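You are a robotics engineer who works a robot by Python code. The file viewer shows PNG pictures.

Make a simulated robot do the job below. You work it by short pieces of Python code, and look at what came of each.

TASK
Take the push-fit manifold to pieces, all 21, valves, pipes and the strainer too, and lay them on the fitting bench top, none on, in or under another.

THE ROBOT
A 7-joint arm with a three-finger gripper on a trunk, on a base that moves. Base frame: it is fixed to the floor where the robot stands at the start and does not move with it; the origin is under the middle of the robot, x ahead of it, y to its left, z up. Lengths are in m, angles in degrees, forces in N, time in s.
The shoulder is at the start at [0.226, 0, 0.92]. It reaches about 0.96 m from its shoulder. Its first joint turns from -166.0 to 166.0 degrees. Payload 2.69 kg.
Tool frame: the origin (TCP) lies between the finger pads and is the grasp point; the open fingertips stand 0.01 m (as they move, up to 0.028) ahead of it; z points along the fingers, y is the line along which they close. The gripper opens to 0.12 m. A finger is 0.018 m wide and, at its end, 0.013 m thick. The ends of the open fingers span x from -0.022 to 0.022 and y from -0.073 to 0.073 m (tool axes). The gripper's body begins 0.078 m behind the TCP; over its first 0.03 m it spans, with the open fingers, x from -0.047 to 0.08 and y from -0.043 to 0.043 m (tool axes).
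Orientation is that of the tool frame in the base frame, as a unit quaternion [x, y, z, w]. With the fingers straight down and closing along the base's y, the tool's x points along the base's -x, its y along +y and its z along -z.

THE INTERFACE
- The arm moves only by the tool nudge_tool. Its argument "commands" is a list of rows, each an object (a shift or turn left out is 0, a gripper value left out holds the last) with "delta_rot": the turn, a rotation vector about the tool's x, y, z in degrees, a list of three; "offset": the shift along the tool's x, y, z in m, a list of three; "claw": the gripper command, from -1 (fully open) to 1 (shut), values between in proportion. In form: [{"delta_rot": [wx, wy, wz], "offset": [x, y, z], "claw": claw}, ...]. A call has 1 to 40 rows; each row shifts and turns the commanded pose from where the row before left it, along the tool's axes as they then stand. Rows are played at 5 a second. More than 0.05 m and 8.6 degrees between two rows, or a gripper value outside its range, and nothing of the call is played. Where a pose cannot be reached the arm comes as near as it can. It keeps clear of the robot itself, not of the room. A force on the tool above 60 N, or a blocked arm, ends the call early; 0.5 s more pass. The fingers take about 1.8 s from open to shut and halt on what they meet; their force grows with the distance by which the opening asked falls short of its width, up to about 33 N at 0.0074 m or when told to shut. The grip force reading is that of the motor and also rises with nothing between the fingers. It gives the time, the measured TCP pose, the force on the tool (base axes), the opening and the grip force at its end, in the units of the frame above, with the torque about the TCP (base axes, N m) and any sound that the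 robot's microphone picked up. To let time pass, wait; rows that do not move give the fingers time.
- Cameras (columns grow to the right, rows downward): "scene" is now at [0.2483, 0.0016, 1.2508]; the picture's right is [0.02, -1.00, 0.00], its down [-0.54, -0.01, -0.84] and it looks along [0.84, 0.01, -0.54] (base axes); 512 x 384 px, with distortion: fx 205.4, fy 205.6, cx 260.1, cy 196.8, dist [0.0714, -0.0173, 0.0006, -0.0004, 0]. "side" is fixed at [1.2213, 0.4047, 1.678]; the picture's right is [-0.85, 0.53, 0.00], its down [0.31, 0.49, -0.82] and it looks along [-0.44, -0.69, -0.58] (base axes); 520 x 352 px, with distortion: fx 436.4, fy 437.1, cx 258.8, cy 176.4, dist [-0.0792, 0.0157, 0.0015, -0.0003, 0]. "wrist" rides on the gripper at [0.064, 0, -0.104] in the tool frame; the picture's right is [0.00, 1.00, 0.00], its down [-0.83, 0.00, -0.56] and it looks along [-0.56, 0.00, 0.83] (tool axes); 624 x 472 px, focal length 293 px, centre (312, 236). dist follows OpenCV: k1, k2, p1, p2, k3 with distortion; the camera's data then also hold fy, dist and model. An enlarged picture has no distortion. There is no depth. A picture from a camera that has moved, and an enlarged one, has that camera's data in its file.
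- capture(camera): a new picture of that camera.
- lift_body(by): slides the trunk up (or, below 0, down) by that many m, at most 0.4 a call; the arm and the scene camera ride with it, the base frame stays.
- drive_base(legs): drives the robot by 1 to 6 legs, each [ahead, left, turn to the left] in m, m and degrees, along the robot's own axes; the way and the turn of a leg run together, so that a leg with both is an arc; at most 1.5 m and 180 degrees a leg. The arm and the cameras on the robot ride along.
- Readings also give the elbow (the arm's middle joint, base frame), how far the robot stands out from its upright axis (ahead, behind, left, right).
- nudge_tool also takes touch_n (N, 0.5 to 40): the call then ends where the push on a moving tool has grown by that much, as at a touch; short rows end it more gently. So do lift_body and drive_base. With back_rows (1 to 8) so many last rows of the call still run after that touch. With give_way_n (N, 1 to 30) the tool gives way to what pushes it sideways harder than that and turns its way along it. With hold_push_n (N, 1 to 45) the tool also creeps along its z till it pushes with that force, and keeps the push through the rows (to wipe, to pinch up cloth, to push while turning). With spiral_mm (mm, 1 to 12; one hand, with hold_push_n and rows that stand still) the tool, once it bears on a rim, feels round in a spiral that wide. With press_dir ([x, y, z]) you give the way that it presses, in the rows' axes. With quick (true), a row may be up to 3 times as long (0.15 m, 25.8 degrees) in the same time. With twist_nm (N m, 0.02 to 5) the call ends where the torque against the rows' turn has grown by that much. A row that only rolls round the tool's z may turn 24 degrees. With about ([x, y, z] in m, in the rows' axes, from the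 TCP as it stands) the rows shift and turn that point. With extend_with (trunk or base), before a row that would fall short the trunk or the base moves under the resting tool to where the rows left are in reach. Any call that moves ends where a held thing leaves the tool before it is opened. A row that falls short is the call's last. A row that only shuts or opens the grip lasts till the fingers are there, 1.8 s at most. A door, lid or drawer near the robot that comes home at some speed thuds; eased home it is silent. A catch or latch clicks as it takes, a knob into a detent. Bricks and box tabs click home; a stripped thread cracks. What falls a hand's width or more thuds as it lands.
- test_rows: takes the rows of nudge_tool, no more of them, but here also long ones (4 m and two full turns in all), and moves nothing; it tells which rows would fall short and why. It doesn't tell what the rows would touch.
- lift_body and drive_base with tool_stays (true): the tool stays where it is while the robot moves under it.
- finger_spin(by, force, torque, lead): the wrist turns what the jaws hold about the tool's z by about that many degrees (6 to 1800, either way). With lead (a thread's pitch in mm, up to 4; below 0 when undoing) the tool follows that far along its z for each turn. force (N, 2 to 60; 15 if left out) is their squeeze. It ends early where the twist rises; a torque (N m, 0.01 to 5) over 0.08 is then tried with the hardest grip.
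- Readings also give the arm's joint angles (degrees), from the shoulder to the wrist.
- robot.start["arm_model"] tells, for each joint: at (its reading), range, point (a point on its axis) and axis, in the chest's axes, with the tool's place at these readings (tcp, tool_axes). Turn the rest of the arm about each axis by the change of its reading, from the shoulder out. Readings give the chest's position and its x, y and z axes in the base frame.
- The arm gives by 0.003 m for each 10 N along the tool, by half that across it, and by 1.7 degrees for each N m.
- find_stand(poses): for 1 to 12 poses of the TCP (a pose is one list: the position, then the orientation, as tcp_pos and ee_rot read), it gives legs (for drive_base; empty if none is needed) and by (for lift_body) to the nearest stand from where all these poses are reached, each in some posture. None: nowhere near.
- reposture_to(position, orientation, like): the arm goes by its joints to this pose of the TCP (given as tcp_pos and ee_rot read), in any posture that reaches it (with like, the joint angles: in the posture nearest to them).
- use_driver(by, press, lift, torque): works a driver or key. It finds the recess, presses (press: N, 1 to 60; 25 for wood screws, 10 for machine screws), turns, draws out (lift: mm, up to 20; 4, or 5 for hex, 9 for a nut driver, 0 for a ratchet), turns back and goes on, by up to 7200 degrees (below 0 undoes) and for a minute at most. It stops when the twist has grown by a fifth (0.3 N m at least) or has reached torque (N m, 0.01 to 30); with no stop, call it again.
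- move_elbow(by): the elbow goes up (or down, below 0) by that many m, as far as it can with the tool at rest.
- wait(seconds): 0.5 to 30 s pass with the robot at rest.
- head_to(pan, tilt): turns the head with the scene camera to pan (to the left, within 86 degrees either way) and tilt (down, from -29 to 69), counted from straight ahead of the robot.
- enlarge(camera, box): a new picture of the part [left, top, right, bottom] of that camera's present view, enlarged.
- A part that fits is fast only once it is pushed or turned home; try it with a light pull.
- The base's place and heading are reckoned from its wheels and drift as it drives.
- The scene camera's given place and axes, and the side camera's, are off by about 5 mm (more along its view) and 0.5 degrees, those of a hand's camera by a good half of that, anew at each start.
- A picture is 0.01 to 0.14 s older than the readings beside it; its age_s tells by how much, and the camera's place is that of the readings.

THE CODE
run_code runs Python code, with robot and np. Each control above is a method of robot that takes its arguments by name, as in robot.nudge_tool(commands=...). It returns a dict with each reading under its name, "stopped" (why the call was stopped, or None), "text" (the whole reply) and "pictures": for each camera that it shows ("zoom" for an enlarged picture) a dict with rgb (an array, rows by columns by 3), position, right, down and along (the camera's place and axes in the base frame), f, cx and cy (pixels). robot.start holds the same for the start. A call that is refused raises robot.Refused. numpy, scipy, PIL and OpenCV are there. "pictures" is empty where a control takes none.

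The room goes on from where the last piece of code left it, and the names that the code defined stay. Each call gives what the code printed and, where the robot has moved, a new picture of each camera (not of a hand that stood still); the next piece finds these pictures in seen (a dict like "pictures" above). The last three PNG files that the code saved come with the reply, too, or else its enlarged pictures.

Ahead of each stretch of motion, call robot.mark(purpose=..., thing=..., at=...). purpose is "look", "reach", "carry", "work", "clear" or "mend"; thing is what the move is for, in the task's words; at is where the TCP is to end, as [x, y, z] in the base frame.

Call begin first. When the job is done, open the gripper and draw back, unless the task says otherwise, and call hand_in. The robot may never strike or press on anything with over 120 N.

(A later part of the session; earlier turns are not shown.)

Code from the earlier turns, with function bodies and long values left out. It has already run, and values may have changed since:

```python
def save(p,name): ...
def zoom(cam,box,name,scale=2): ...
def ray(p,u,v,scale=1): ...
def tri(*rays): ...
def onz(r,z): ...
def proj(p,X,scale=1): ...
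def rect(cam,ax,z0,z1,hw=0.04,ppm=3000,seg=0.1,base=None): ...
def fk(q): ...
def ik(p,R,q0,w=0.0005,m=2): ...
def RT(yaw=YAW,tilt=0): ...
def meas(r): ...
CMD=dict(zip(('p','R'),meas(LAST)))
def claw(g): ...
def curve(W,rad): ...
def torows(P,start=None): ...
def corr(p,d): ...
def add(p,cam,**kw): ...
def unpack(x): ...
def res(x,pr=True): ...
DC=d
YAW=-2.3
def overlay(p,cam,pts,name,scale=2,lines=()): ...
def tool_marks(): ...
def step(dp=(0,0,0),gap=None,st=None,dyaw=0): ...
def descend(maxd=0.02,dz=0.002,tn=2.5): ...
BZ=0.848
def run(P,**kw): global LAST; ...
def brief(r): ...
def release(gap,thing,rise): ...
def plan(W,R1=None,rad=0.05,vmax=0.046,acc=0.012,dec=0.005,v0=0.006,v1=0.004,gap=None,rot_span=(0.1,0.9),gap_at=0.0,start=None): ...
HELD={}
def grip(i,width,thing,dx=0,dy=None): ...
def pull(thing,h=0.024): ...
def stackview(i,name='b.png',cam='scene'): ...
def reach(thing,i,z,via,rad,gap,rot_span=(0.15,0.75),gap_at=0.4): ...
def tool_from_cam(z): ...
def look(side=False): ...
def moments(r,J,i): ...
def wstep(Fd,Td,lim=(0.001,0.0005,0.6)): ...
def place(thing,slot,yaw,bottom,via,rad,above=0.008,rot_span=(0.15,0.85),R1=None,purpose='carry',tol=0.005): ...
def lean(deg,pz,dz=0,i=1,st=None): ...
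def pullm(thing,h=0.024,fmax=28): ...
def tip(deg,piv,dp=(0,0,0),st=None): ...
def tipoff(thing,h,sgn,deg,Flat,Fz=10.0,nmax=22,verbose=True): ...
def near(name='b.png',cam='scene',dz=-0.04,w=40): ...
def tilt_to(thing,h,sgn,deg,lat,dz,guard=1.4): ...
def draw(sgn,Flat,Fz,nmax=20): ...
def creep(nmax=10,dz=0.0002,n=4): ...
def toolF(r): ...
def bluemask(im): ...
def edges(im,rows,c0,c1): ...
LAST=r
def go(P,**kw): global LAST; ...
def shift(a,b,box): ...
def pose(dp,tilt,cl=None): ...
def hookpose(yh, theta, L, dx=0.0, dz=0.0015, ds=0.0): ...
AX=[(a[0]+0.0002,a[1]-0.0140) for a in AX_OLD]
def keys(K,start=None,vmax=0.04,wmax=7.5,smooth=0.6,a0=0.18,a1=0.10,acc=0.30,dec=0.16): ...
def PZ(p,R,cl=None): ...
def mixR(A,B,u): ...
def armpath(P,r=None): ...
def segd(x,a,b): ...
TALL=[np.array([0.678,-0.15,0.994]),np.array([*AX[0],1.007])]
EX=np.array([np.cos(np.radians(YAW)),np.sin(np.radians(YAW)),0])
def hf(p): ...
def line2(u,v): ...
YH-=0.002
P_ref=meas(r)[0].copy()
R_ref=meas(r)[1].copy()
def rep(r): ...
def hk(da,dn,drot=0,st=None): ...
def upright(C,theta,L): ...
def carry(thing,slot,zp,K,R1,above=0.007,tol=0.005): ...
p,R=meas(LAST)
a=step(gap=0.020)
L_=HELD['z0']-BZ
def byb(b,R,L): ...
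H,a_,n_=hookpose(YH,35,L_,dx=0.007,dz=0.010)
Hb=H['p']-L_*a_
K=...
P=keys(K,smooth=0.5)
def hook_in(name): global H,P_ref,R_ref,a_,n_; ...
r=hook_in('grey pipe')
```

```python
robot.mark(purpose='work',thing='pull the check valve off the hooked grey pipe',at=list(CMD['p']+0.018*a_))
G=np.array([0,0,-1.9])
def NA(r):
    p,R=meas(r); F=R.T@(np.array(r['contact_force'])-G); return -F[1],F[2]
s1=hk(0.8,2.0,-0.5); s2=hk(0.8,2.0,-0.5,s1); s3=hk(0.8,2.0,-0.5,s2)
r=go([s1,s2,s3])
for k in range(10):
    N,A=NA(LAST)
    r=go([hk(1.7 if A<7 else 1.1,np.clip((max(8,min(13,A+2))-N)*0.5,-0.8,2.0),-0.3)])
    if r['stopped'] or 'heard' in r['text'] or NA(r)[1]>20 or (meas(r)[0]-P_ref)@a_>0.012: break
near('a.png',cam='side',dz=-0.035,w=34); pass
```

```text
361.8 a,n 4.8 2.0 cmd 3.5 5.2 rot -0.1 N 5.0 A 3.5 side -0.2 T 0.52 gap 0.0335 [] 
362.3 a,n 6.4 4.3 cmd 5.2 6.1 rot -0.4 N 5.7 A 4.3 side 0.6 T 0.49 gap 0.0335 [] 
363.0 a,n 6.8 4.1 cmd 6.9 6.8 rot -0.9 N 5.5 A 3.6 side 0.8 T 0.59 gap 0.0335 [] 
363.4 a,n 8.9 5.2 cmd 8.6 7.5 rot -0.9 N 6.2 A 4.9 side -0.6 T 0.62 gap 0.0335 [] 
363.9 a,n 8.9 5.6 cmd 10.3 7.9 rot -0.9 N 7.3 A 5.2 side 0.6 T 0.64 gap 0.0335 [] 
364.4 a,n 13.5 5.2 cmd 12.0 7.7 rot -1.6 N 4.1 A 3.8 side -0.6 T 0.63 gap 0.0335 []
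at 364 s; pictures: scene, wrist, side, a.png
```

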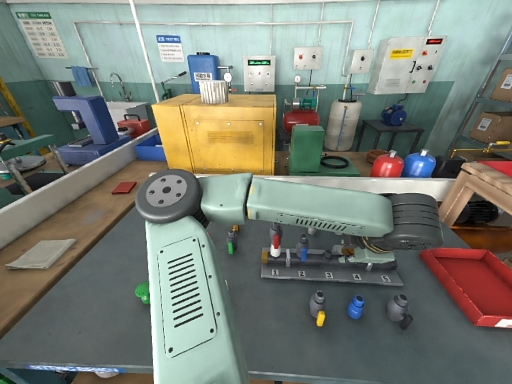

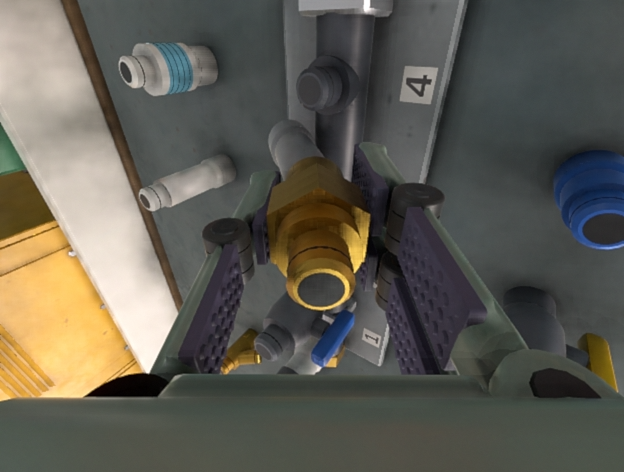

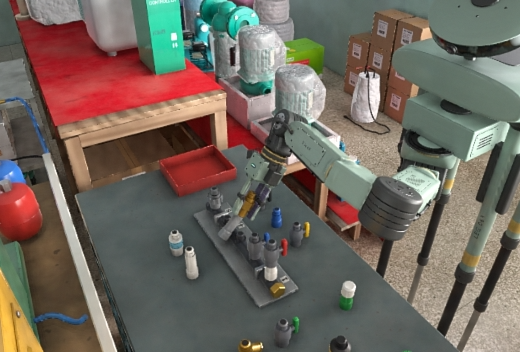

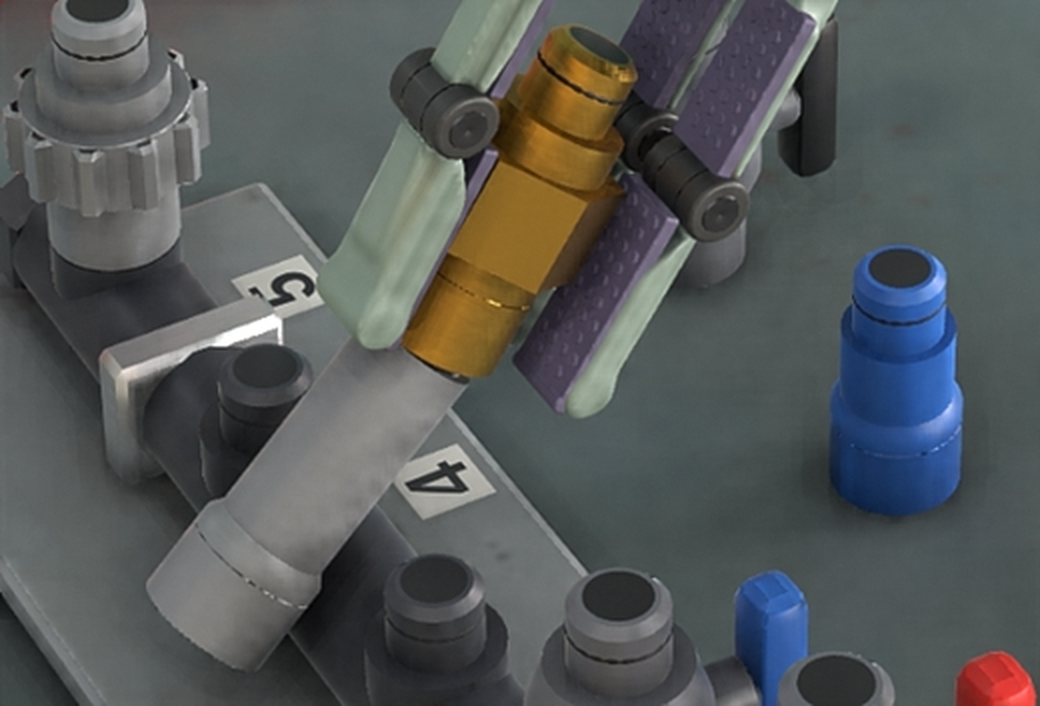

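```python
robot.mark(purpose='carry',thing='check valve with its pipe, onto outlet 3',at=[*AX[2],0.891+L_])
K=[hk(12,-12),PZ([CMD['p'][0]+0.012,-0.352,1.02],mixR(CMD['R'],RT(YAW),0.2)),PZ([*AX[2],0.921+L_],RT(YAW))]
P=keys(K,smooth=0.4); print(len(P),robot.test_rows(commands=torows(P))['text'])
for q in P: print(np.round(q['p'],3),np.round(q['p']+L_*q['R'][:,2],3))
r=run(P)
look(side=True)
near('b.png',dz=-0.06,w=45); near('c.png',cam='side',dz=-0.06,w=40); pass
```

```text
17 every row is in reach
[ 0.777 -0.357  0.969] [ 0.833 -0.36   0.878]
[ 0.78  -0.356  0.984] [ 0.835 -0.36   0.892]
[ 0.783 -0.354  1.   ] [ 0.835 -0.361  0.907]
[ 0.786 -0.352  1.016] [ 0.834 -0.362  0.92 ]
[ 0.789 -0.349  1.021] [ 0.832 -0.361  0.923]
[ 0.792 -0.346  1.021] [ 0.83  -0.359  0.922]
[ 0.795 -0.343  1.022] [ 0.828 -0.357  0.922]
[ 0.797 -0.34   1.023] [ 0.826 -0.354  0.921]
[ 0.8   -0.337  1.024] [ 0.824 -0.35   0.92 ]
[ 0.803 -0.334  1.025] [ 0.822 -0.346  0.92 ]
[ 0.805 -0.331  1.025] [ 0.82  -0.342  0.92 ]
[ 0.808 -0.328  1.026] [ 0.818 -0.336  0.92 ]
[ 0.81  -0.326  1.027] [ 0.817 -0.332  0.92 ]
[ 0.812 -0.324  1.027] [ 0.816 -0.328  0.92 ]
[ 0.813 -0.323  1.028] [ 0.815 -0.324  0.921]
[ 0.814 -0.322  1.028] [ 0.815 -0.322  0.921]
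[ 0.815 -0.321  1.028] [ 0.815 -0.321  0.921]
t 368.2 tcp [ 0.8135 -0.3207  1.0282] d(mm) [-1.2  0.4  0.2] drot [0.35 0.22 0.12] F [0.3, 0.6, -1.2] T [-0.01, -0.03, -0.03] gap 0.0335 grip 32.7 q7 109.0 elbow [0.6823, -0.0018, 1.1605]
at 368 s; pictures: scene, wrist, side, a.png, b.png, c.png
```

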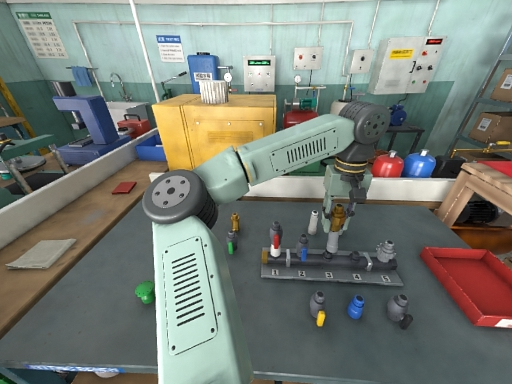

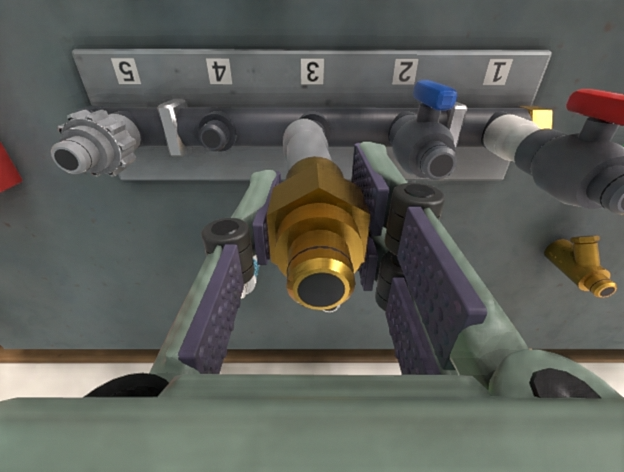

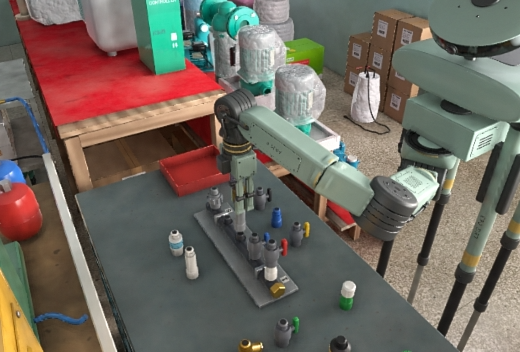

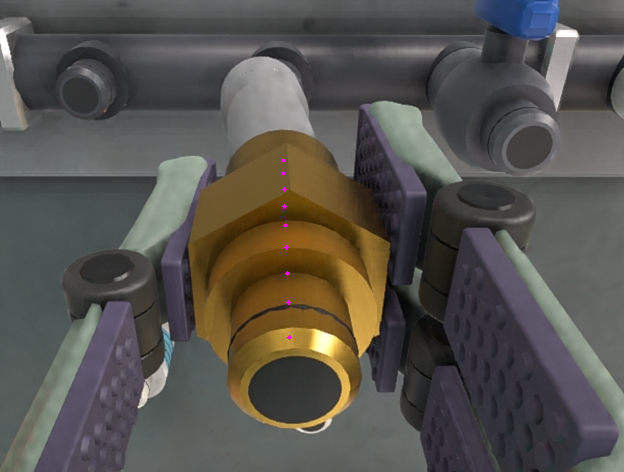

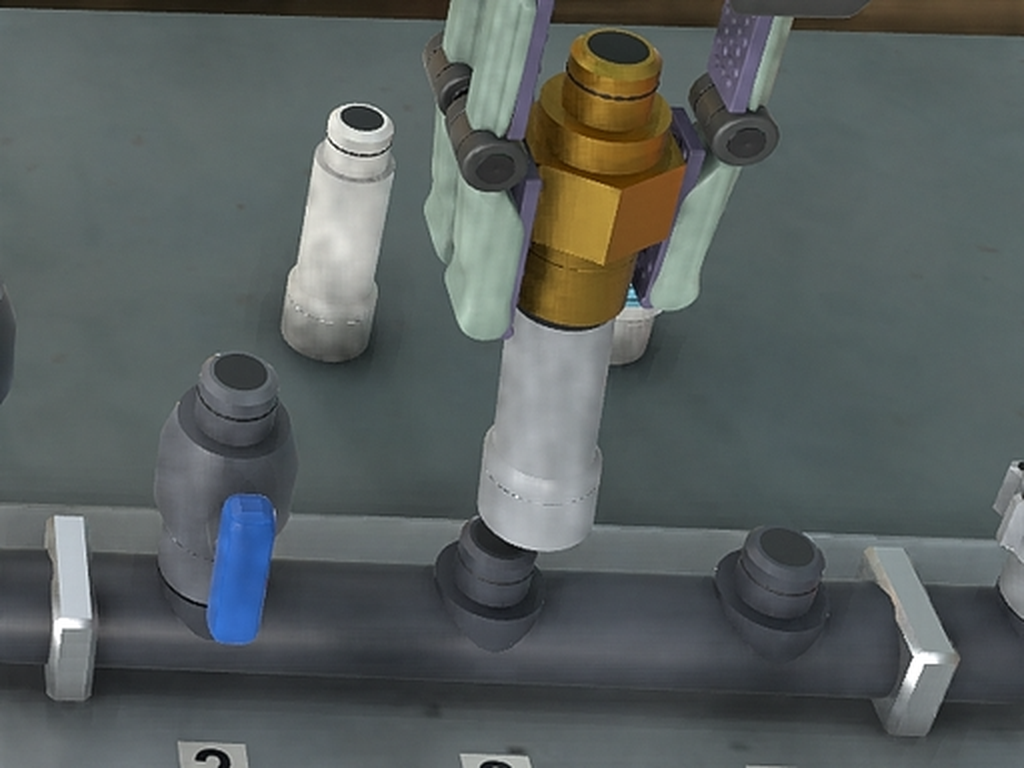

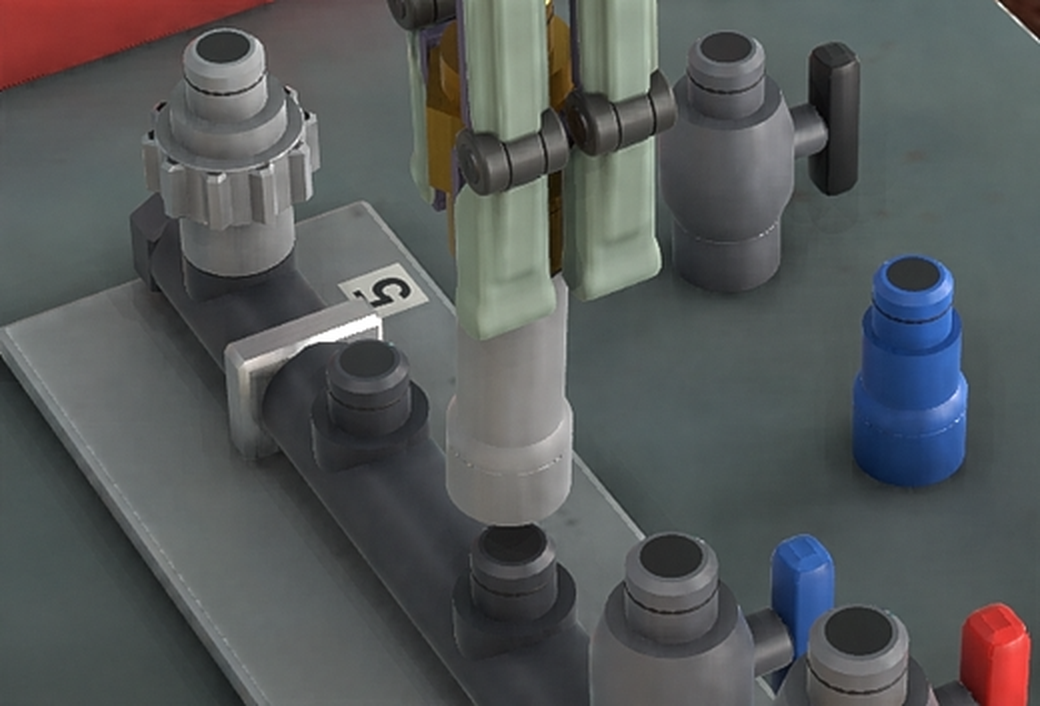

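```python
z=robot.enlarge(camera='wrist',box=[30,60,530,240])['pictures']['zoom']
overlay(z,'w',[[*AX[3],0.907],[*AX[4],0.955],[*AX[1],0.965],[*AX[2],0.891]],'a.png',scale=2)
```

```text
at 368 s; pictures: a.png
```

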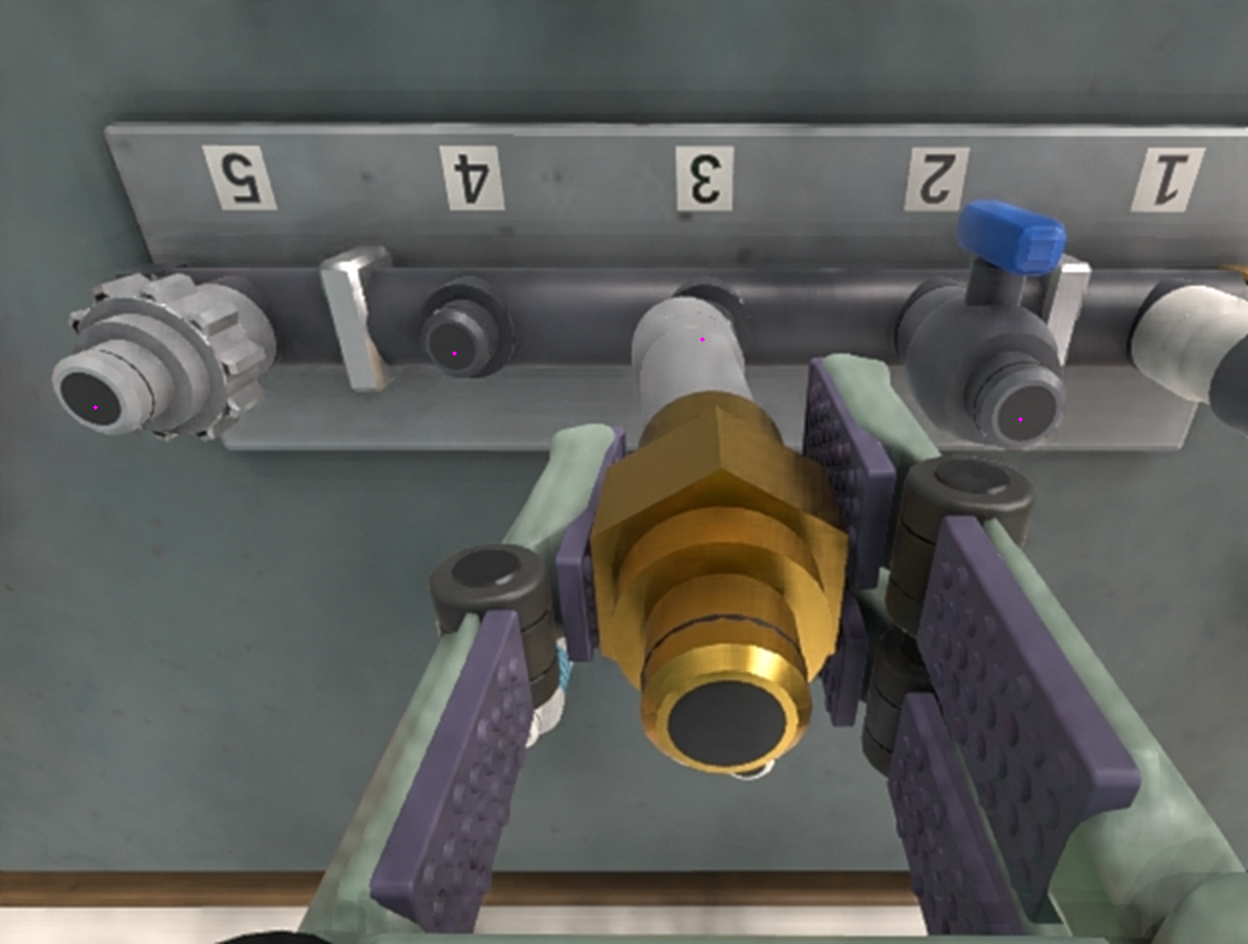

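```python
q=corr(z,DC['w']); p,R=tool_from_cam(z)
print('rim front edge predicted',proj(q,[p+R@np.array([0.0145,-0.006,L_])],2),'seen (688,296)')
rim=onz(ray(q,688,296,2),p[2]-L_); print('rim centre',rim+EX*0.0145, 'tool axis',p+R[:,2]*L_)
for nm,(u,v),zz_,i in (('D',(453,341),0.907,3),('E',(91,391),0.955,4),('B',(1026,411),0.965,1)):
    print(nm,onz(ray(q,u,v,2),zz_),AX[i])
print('boss C front',onz(ray(q,705,281,2),0.882)+EX*0.0145,'boss D front',onz(ray(q,468,279,2),0.882)+EX*0.0145)
```

```text
rim front edge predicted [[687.5483 302.9501]] seen (688,296)
rim centre [ 0.8099 -0.325   0.9211] tool axis [ 0.8119 -0.3191  0.9211]
D [ 0.808  -0.3958  0.907 ] (np.float64(0.8116231382320904), np.float64(-0.3962671895095248))
E [ 0.8046 -0.4705  0.955 ] (np.float64(0.8085074698081676), np.float64(-0.47147754126594943))
B [ 0.816  -0.2449  0.965 ] (np.float64(0.8178544750799361), np.float64(-0.24584648599667547))
boss C front [ 0.8133 -0.32    0.882 ] boss D front [ 0.8095 -0.3956  0.882 ]
at 368 s; pictures: none, as the robot has not moved
```

```python
piv=CMD['p']+[0,0,-0.031]
s1=tip(-2.5,piv,[0.001,-0.0006,-0.003]); s2=tip(-4.5,piv,[0.002,-0.0012,-0.008])
robot.mark(purpose='work',thing='push the grey pipe home on outlet 3',at=list(s2['p']+[0,0,-0.024]))
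r=run([s1,s2]+[step([0,0,-d],st=s2) for d in (0.004,0.008,0.012,0.016,0.019,0.022,0.0245,0.027,0.029,0.031)],touch_n=13)
print('bottom z',meas(r)[0][2]-L_)
near('b.png',dz=-0.06,w=45); pass
```

```text
t 371.0 tcp [ 0.8156 -0.3231  0.9983] d(mm) [-1.1  1.6  0. ] drot [0.32 0.01 0.12] F [-1.1, 3.2, -1.0] T [-0.03, 0.0, 0.03] gap 0.0335 grip 33.0 q7 107.9 elbow [0.6891, -0.0169, 1.1541] STOP stopped in row 11: the force on the tool changed by as much as was ask
    ['heard: snap']
bottom z 0.8913
at 371 s; pictures: scene, wrist, side, b.png
```

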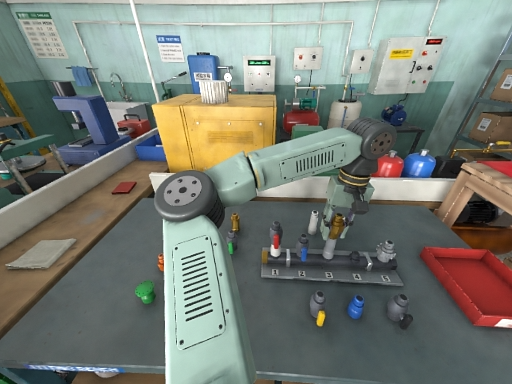

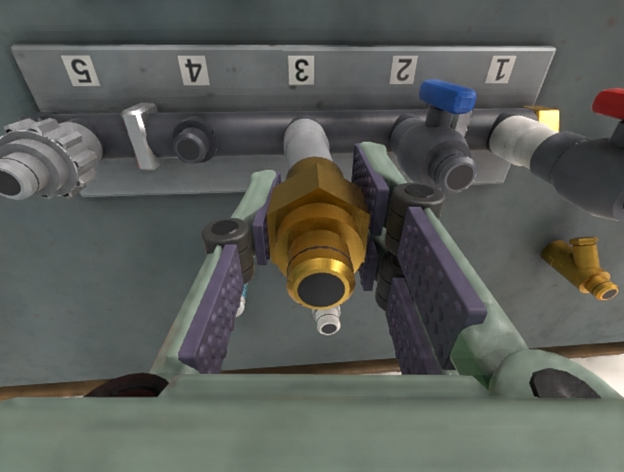

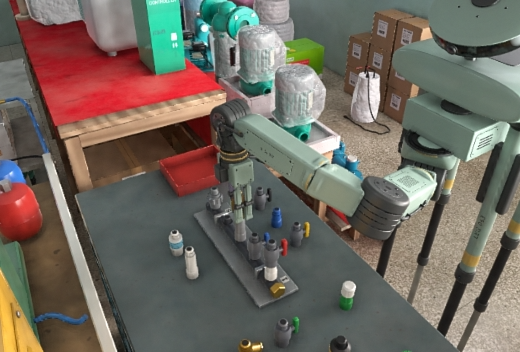

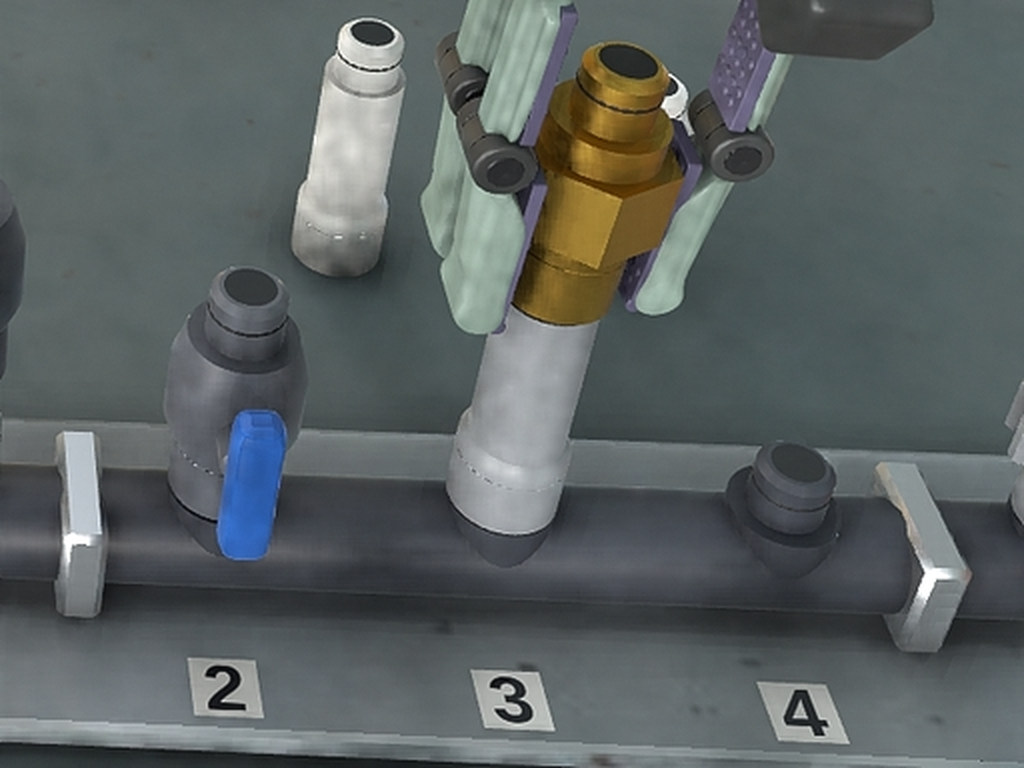

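```python
CMD['p']=meas(LAST)[0].copy()
r=tilt_to('check valve',0.031,-1,17.5,0.003,0.002)
assert not r['stopped']
if 'heard' not in r['text']: r=draw(-1,14,9.8,nmax=16)
near('b.png',dz=-0.045,w=45); pass
```

```text
t 372.9 tcp [ 0.8155 -0.3309  1.0003] d(mm) [-0.1  4.9 -1.3] drot [-1.71  0.22  0.36] F [-3.0, 16.1, -7.7] T [-1.03, 0.1, -0.02] gap 0.0341 grip 33.0 q7 107.7 elbow [0.6967, -0.0734, 1.1791] 
[ 0.8155 -0.3311  1.0006] [-2.6, 15.5, -7.5] -0.72 ax 12.6 []
[ 0.8173 -0.3299  1.0006] [-1.1, 14.9, -6.7] -0.55 ax 11.7 []
[ 0.8173 -0.3301  1.001 ] [-0.5, 12.8, -7.6] -0.38 ax 11.8 []
[ 0.8173 -0.3314  1.0013] [-0.2, 12.6, -6.8] -0.29 ax 11.0 []
[ 0.8173 -0.3318  1.0018] [-0.4, 11.6, -7.5] -0.14 ax 11.3 []
[ 0.816  -0.3327  1.002 ] [-0.3, 11.4, -8.0] 0.03 ax 11.8 []
[ 0.816  -0.3331  1.0024] [-0.7, 13.7, -6.4] 0.14 ax 11.2 []
[ 0.8164 -0.3315  1.0031] [0.2, 10.9, -6.6] 0.13 ax 10.3 []
[ 0.8162 -0.3327  1.004 ] [-0.8, 13.3, -8.8] 0.21 ax 13.3 []
[ 0.8158 -0.3382  1.0084] [1.0, 0.3, -1.7] 0.0 ax 1.7 ['heard: pop']
at 378 s; pictures: scene, wrist, side, b.png
```

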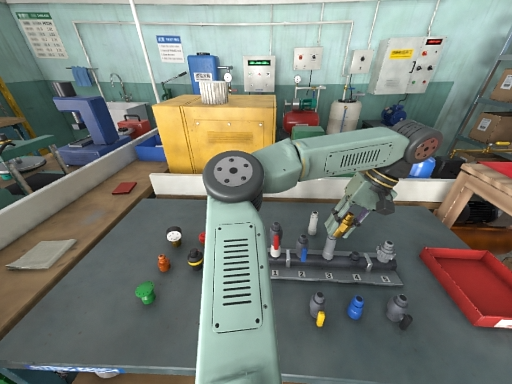

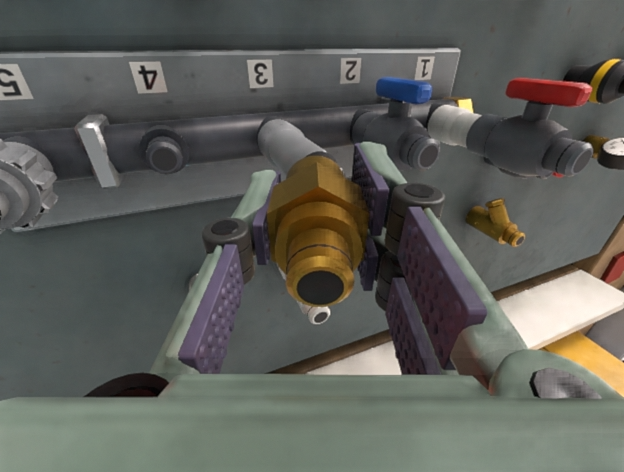

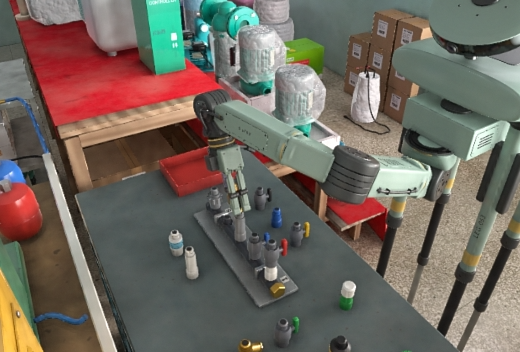

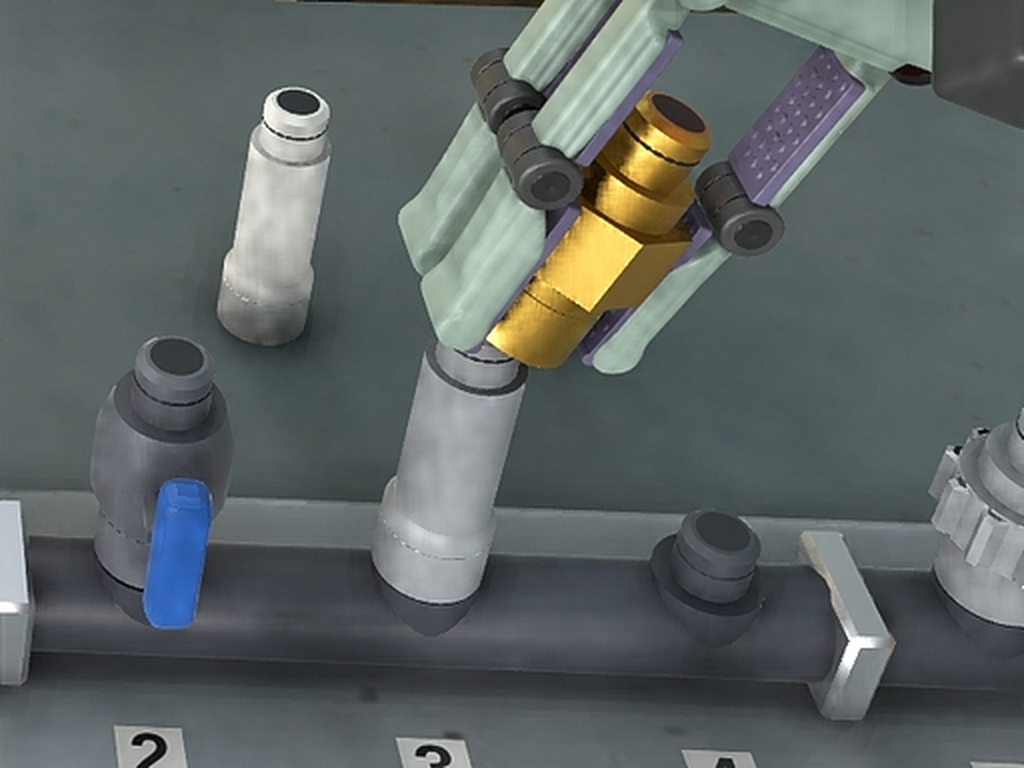

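```python
p=CMD['p']; slot=(0.955,-0.497)
r=place('check valve',slot,YAW,0.924,[p+[0,-0.002,0.026],[*slot,0.99]],[0.012,0.06],rot_span=(0.12,0.75))
near('a.png',cam='side',dz=-0.0,w=35); pass
```

```text
t 380.8 tcp [ 0.9585 -0.4974  0.8863] d(mm) [ 3.5 -0.4 -0.7] drot [0.35 0.22 0.01] F [0.3, -0.1, -1.7] T [-0.02, 0.03, -0.02] gap 0.0337 grip 33.1 q7 128.4 elbow [0.7179, -0.2304, 1.0924] 
t 382.6 tcp [ 0.9547 -0.4951  0.8797] d(mm) [-0.3  1.9  0. ] drot [0.35 0.11 0.01] F [-0.5, -0.4, 0.9] T [0.02, -0.01, 0.02] gap 0.0337 grip 33.3 q7 127.5 elbow [0.7205, -0.2265, 1.0882] STOP stopped in row 6: the force on the tool changed by as much as was aske
touch height error mm 0.7
at 383 s; pictures: scene, wrist, side, a.png
```

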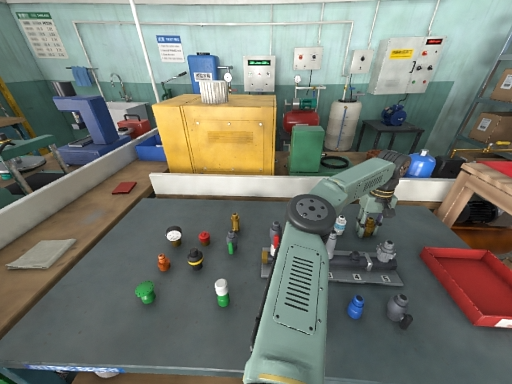

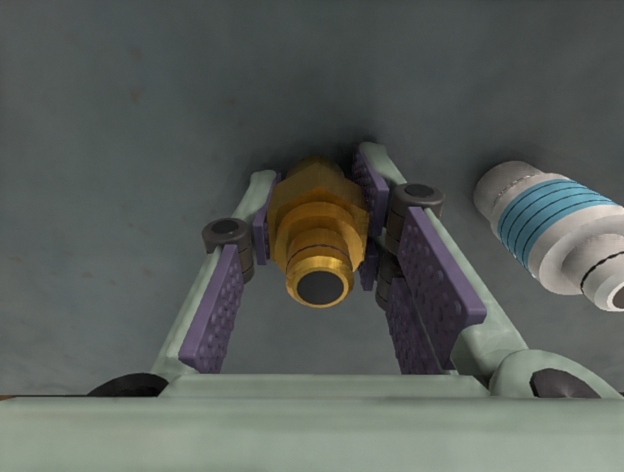

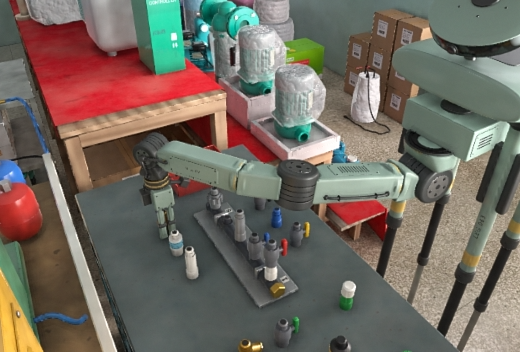

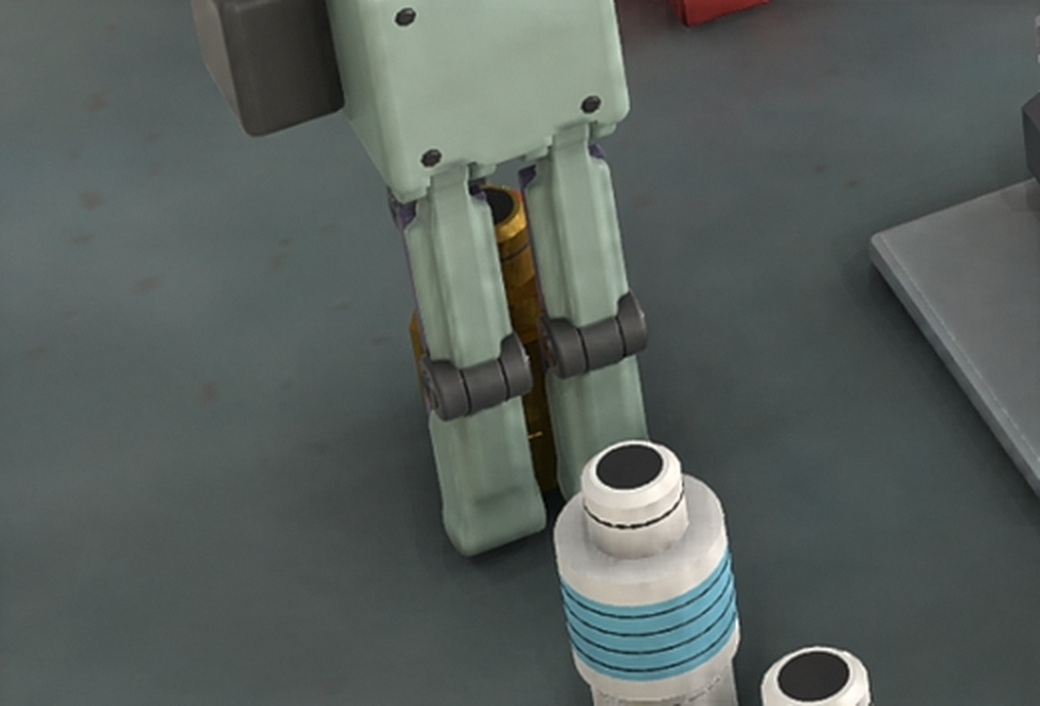

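```python
AX=[(a[0]-0.0010,a[1]+0.0003) for a in AX]
release(0.050,'check valve',0.08)
p=CMD['p']
r=reach('grey union',4,0.9325,[[p[0],p[1],1.003],[*AX[4],1.003]],[0.04,0.018],0.062,gap_at=0.4)
look()
```

```text
t 383.5 tcp [ 0.9547 -0.4951  0.8797] d(mm) [-0.3  1.9  0. ] drot [0.35 0.11 0.01] F [-1.1, -1.4, 0.6] T [0.02, 0.0, 0.04] gap 0.0501 grip 0.0 q7 127.5 elbow [0.7205, -0.2265, 1.0882] 
    ['mean force: [0.18, 0.09, 0.01]']
t 386.9 tcp [ 0.8082 -0.4719  0.9315] d(mm) [ 0.7 -0.7 -1. ] drot [0.23 0.22 0.01] F [-0.5, -0.2, -0.1] T [0.02, 0.01, -0.02] gap 0.062 grip 0.0 q7 101.1 elbow [0.7184, -0.1208, 1.1344]
at 387 s; pictures: scene, wrist, side, a.png, b.png
```

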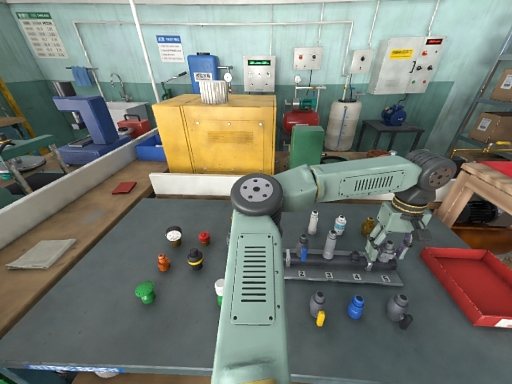

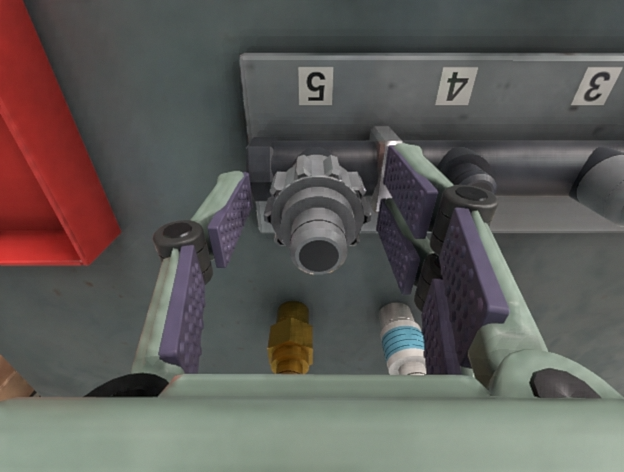

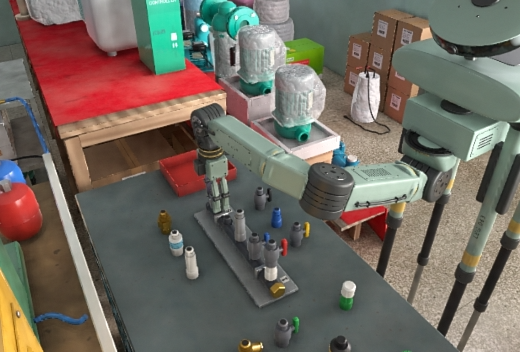

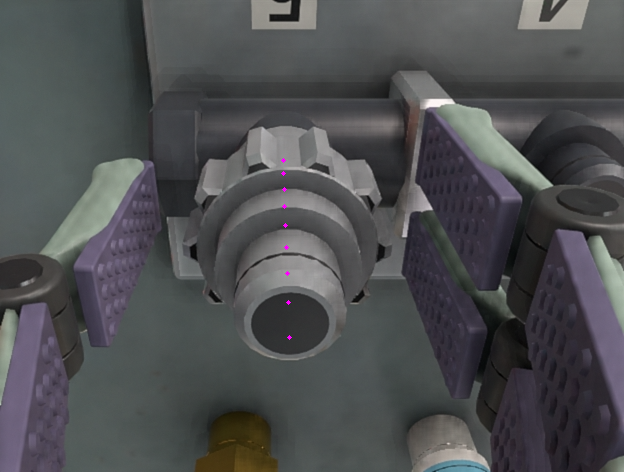

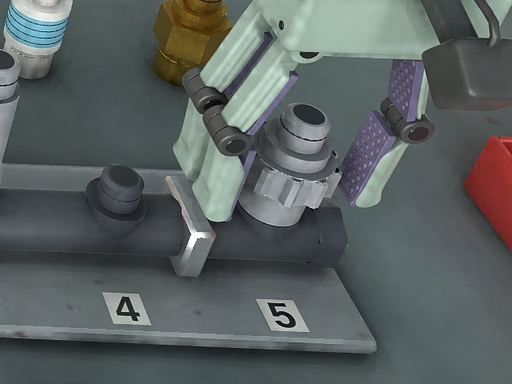

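```python
W=robot.capture(camera='wrist')['pictures']['wrist']
print('tray',[np.round(onz(ray(W,u,v),zz_),3) for (u,v) in ((120,232),(22,0)) for zz_ in (0.885,0.90)])
r=grip(4,0.042,'grey union',dy=0.0002)
assert r['grip_force']>20
r=pull('grey union'); assert 'pop' in r['text']
```

```text
tray [array([ 0.838, -0.59 ,  0.885]), array([ 0.829, -0.578,  0.9  ]), array([ 0.727, -0.586,  0.885]), array([ 0.729, -0.574,  0.9  ])]
t 388.5 tcp [ 0.808  -0.4719  0.9314] d(mm) [ 0.5 -0.9 -1.1] drot [0.23 0.22 0.12] F [0.5, -2.5, 0.6] T [-0.08, 0.01, 0.09] gap 0.0429 grip 33.0 q7 101.0 elbow [0.7184, -0.1208, 1.1344] 
    ['mean force: [0.15, -2.59, 0.13]']
t 390.8 tcp [ 0.8091 -0.4705  0.9572] d(mm) [1.6 0.5 0.7] drot [ 0.35  0.22 -0.11] F [-0.1, -0.1, -0.5] T [-0.03, -0.02, 0.0] gap 0.0429 grip 33.4 q7 101.8 elbow [0.7179, -0.1284, 1.1467] 
    ['heard: pop']
at 391 s; pictures: scene, wrist, side
```

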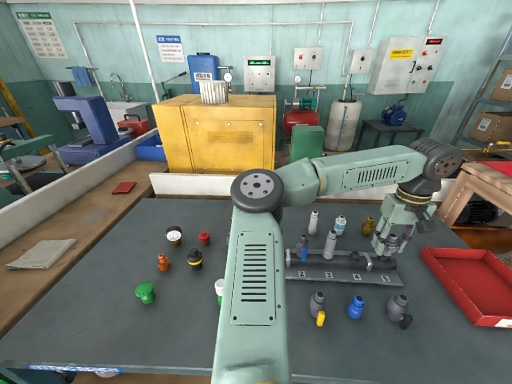

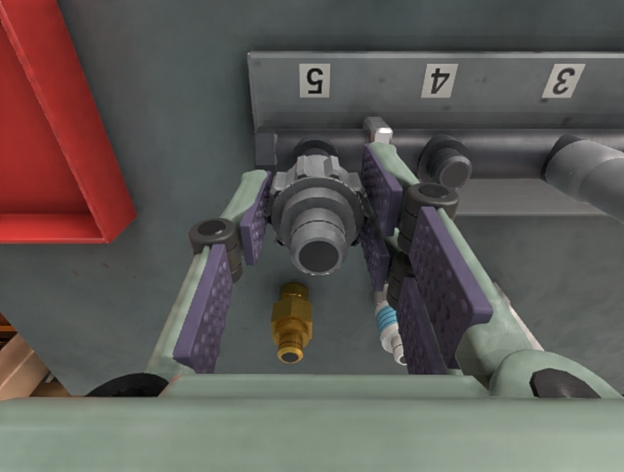

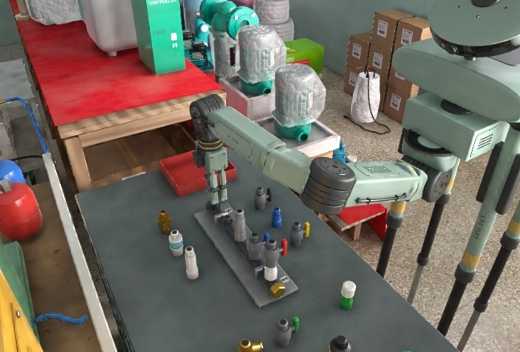

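```python
p=CMD['p']; slot=(0.685,-0.521)
r=place('grey union',slot,YAW,0.891,[[p[0],p[1],p[2]+0.012],[0.76,-0.521,p[2]+0.012],[*slot,p[2]+0.005]],[0.008,0.03,0.03])
```

```text
t 393.1 tcp [ 0.6857 -0.5214  0.8965] d(mm) [ 0.7 -0.4  0.1] drot [ 0.35  0.22 -0.11] F [-1.2, 0.6, -1.5] T [0.03, 0.0, 0.01] gap 0.0429 grip 32.7 q7 81.8 elbow [0.7211, -0.1613, 1.1371] 
t 394.7 tcp [ 0.6867 -0.5217  0.887 ] d(mm) [ 1.7 -0.7  0. ] drot [ 0.35  0.22 -0.11] F [0.0, -0.3, 0.2] T [0.0, 0.03, 0.0] gap 0.0429 grip 33.0 q7 81.6 elbow [0.7194, -0.1632, 1.1323] STOP stopped in row 6: the force on the tool changed by as much as was aske
touch height error mm -1.4
at 395 s; pictures: scene, wrist, side
```

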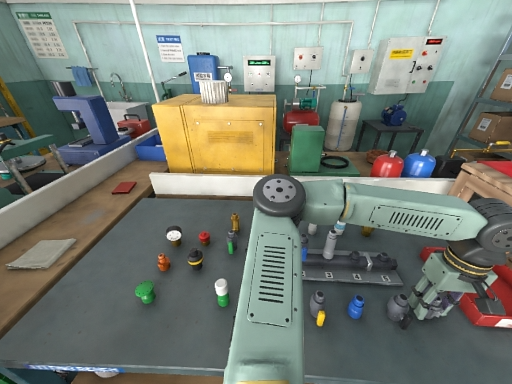

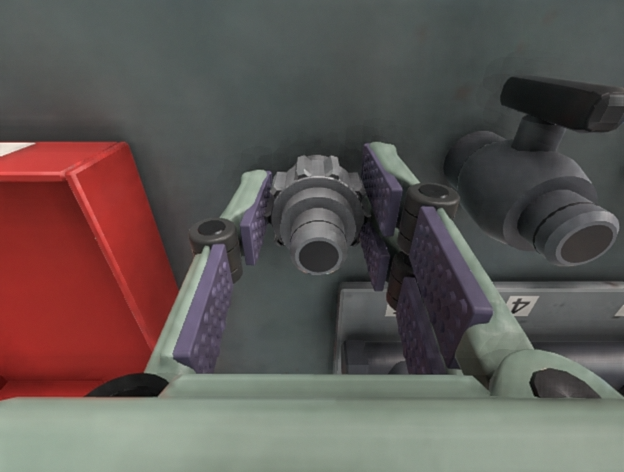

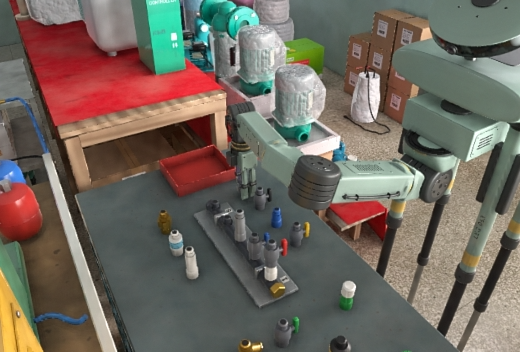

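```python
release(0.053,'grey union',0.08)
p=CMD['p']
r=reach('grey pipe',2,0.964,[[p[0],p[1],1.028],[*AX[2],1.028]],[0.08,0.016],0.042,gap_at=0.4)
look()
```

```text
t 395.5 tcp [ 0.6867 -0.5217  0.8869] d(mm) [ 1.7 -0.7 -0.1] drot [ 0.35  0.22 -0.11] F [0.1, -0.1, 0.5] T [-0.02, 0.04, -0.01] gap 0.0532 grip 0.1 q7 81.6 elbow [0.7194, -0.1632, 1.1323] 
    ['mean force: [-0.1, 0.22, 0.05]']
t 399.1 tcp [ 0.8161 -0.3222  0.964 ] d(mm) [ 2.4 -1.4  0. ] drot [ 0.12  0.11 -0.11] F [0.5, 0.3, 0.0] T [0.01, 0.0, 0.0] gap 0.0418 grip 0.0 q7 108.1 elbow [0.6856, 0.0063, 1.1334]
at 399 s; pictures: scene, wrist, side, a.png, b.png
```

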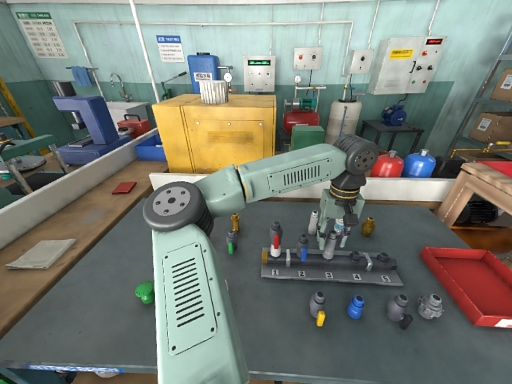

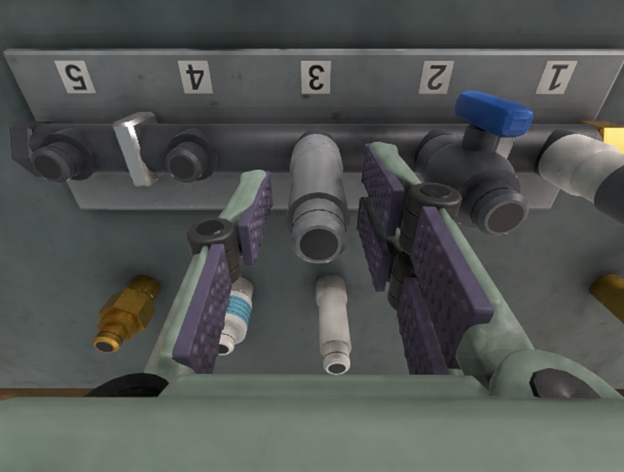

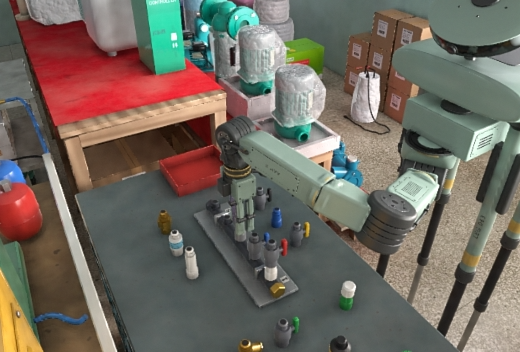

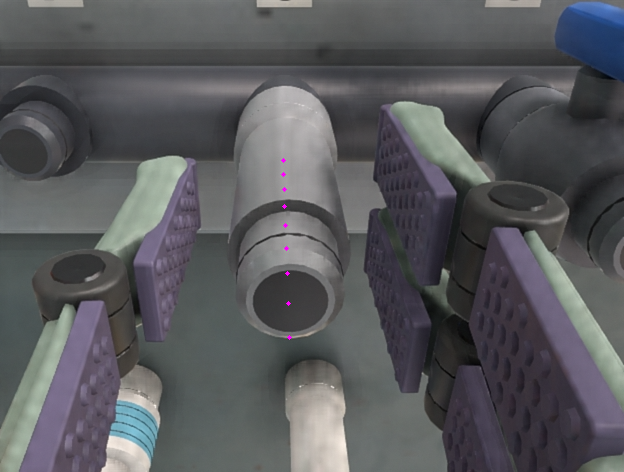

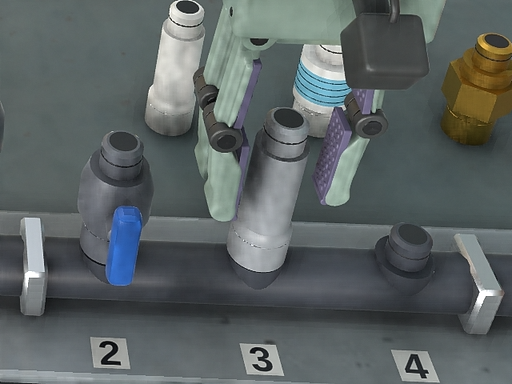

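```python
r=grip(2,0.025,'grey pipe',dy=0.0002)
assert r['grip_force']>20
r=pull('grey pipe'); assert 'pop' in r['text']
p=CMD['p']; slot=(0.96,-0.22)
r=place('grey pipe',slot,YAW,0.891,[[p[0],p[1],p[2]+0.010],[0.875,-0.30,p[2]+0.010],[0.93,-0.225,p[2]+0.005],[*slot,p[2]-0.01]],[0.006,0.03,0.02,0.02])
```

```text
t 400.6 tcp [ 0.8161 -0.3218  0.9638] d(mm) [ 2.4 -1.2 -0.2] drot [ 0.    0.23 -0.11] F [-0.1, -1.6, -0.5] T [-0.05, 0.0, -0.04] gap 0.0242 grip 28.9 q7 108.2 elbow [0.6879, 0.0116, 1.1342] 
    ['mean force: [0.35, -2.89, -0.18]']
t 402.8 tcp [ 0.8144 -0.3229  0.9877] d(mm) [ 0.7 -2.3 -0.3] drot [0.12 0.23 0.01] F [1.0, 0.3, 0.0] T [-0.02, 0.0, 0.01] gap 0.0242 grip 29.2 q7 108.6 elbow [0.6868, 0.0032, 1.145] 
    ['heard: pop']
t 405.3 tcp [ 0.959  -0.2195  0.9312] d(mm) [-1.   0.5  2.4] drot [0.12 0.23 0.01] F [0.1, -0.3, -0.5] T [0.03, 0.03, 0.01] gap 0.0242 grip 29.2 q7 135.1 elbow [0.6925, 0.0137, 1.1004] 
t 407.3 tcp [ 0.9605 -0.22    0.9209] d(mm) [0.5 0.  0. ] drot [0.12 0.23 0.01] F [-0.4, 0.3, 0.6] T [0.03, 0.01, -0.01] gap 0.0242 grip 29.1 q7 135.2 elbow [0.6963, 0.0133, 1.0977] STOP stopped in row 8: the force on the tool changed by as much as was aske
touch height error mm 0.1
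at 407 s; pictures: scene, wrist, side
```

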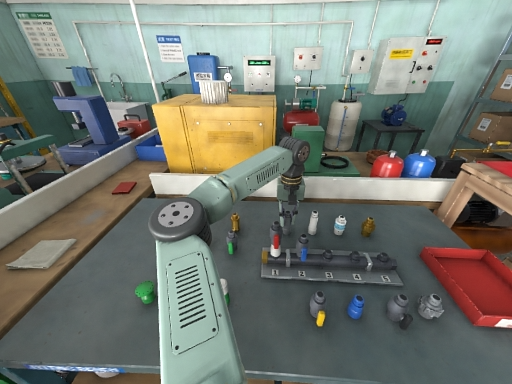

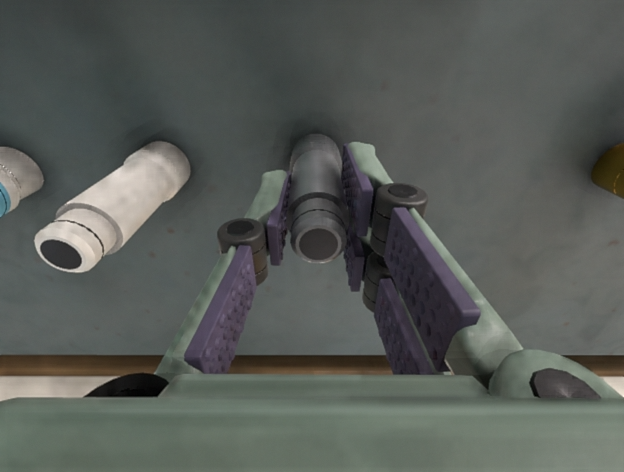

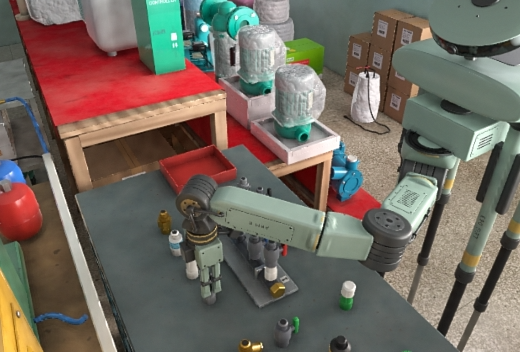

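```python
AX=[(a[0]+0.0010,a[1]-0.0010) for a in AX]
release(0.040,'grey pipe',0.08)
p=CMD['p']
r=reach('red-handled valve',0,0.977,[[p[0],p[1],1.052],[*AX[0],1.052]],[0.06,0.016],0.052,gap_at=0.4)
look()
```

```text
t 408.3 tcp [ 0.9606 -0.2195  0.9209] d(mm) [0.6 0.5 0. ] drot [0.12 0.23 0.01] F [1.6, -0.1, -1.3] T [-0.01, -0.01, -0.03] gap 0.0399 grip 0.1 q7 135.2 elbow [0.6934, 0.0157, 1.0998] 
    ['mean force: [-0.05, -0.1, 0.02]']
t 411.6 tcp [ 0.8217 -0.1736  0.9756] d(mm) [ 0.7 -2.3 -1.4] drot [0.12 0.34 0.01] F [-1.0, -0.1, 0.5] T [0.0, -0.01, 0.0] gap 0.0519 grip 0.1 q7 123.4 elbow [0.6102, 0.1115, 1.1375]
at 412 s; pictures: scene, wrist, side, a.png, b.png
```

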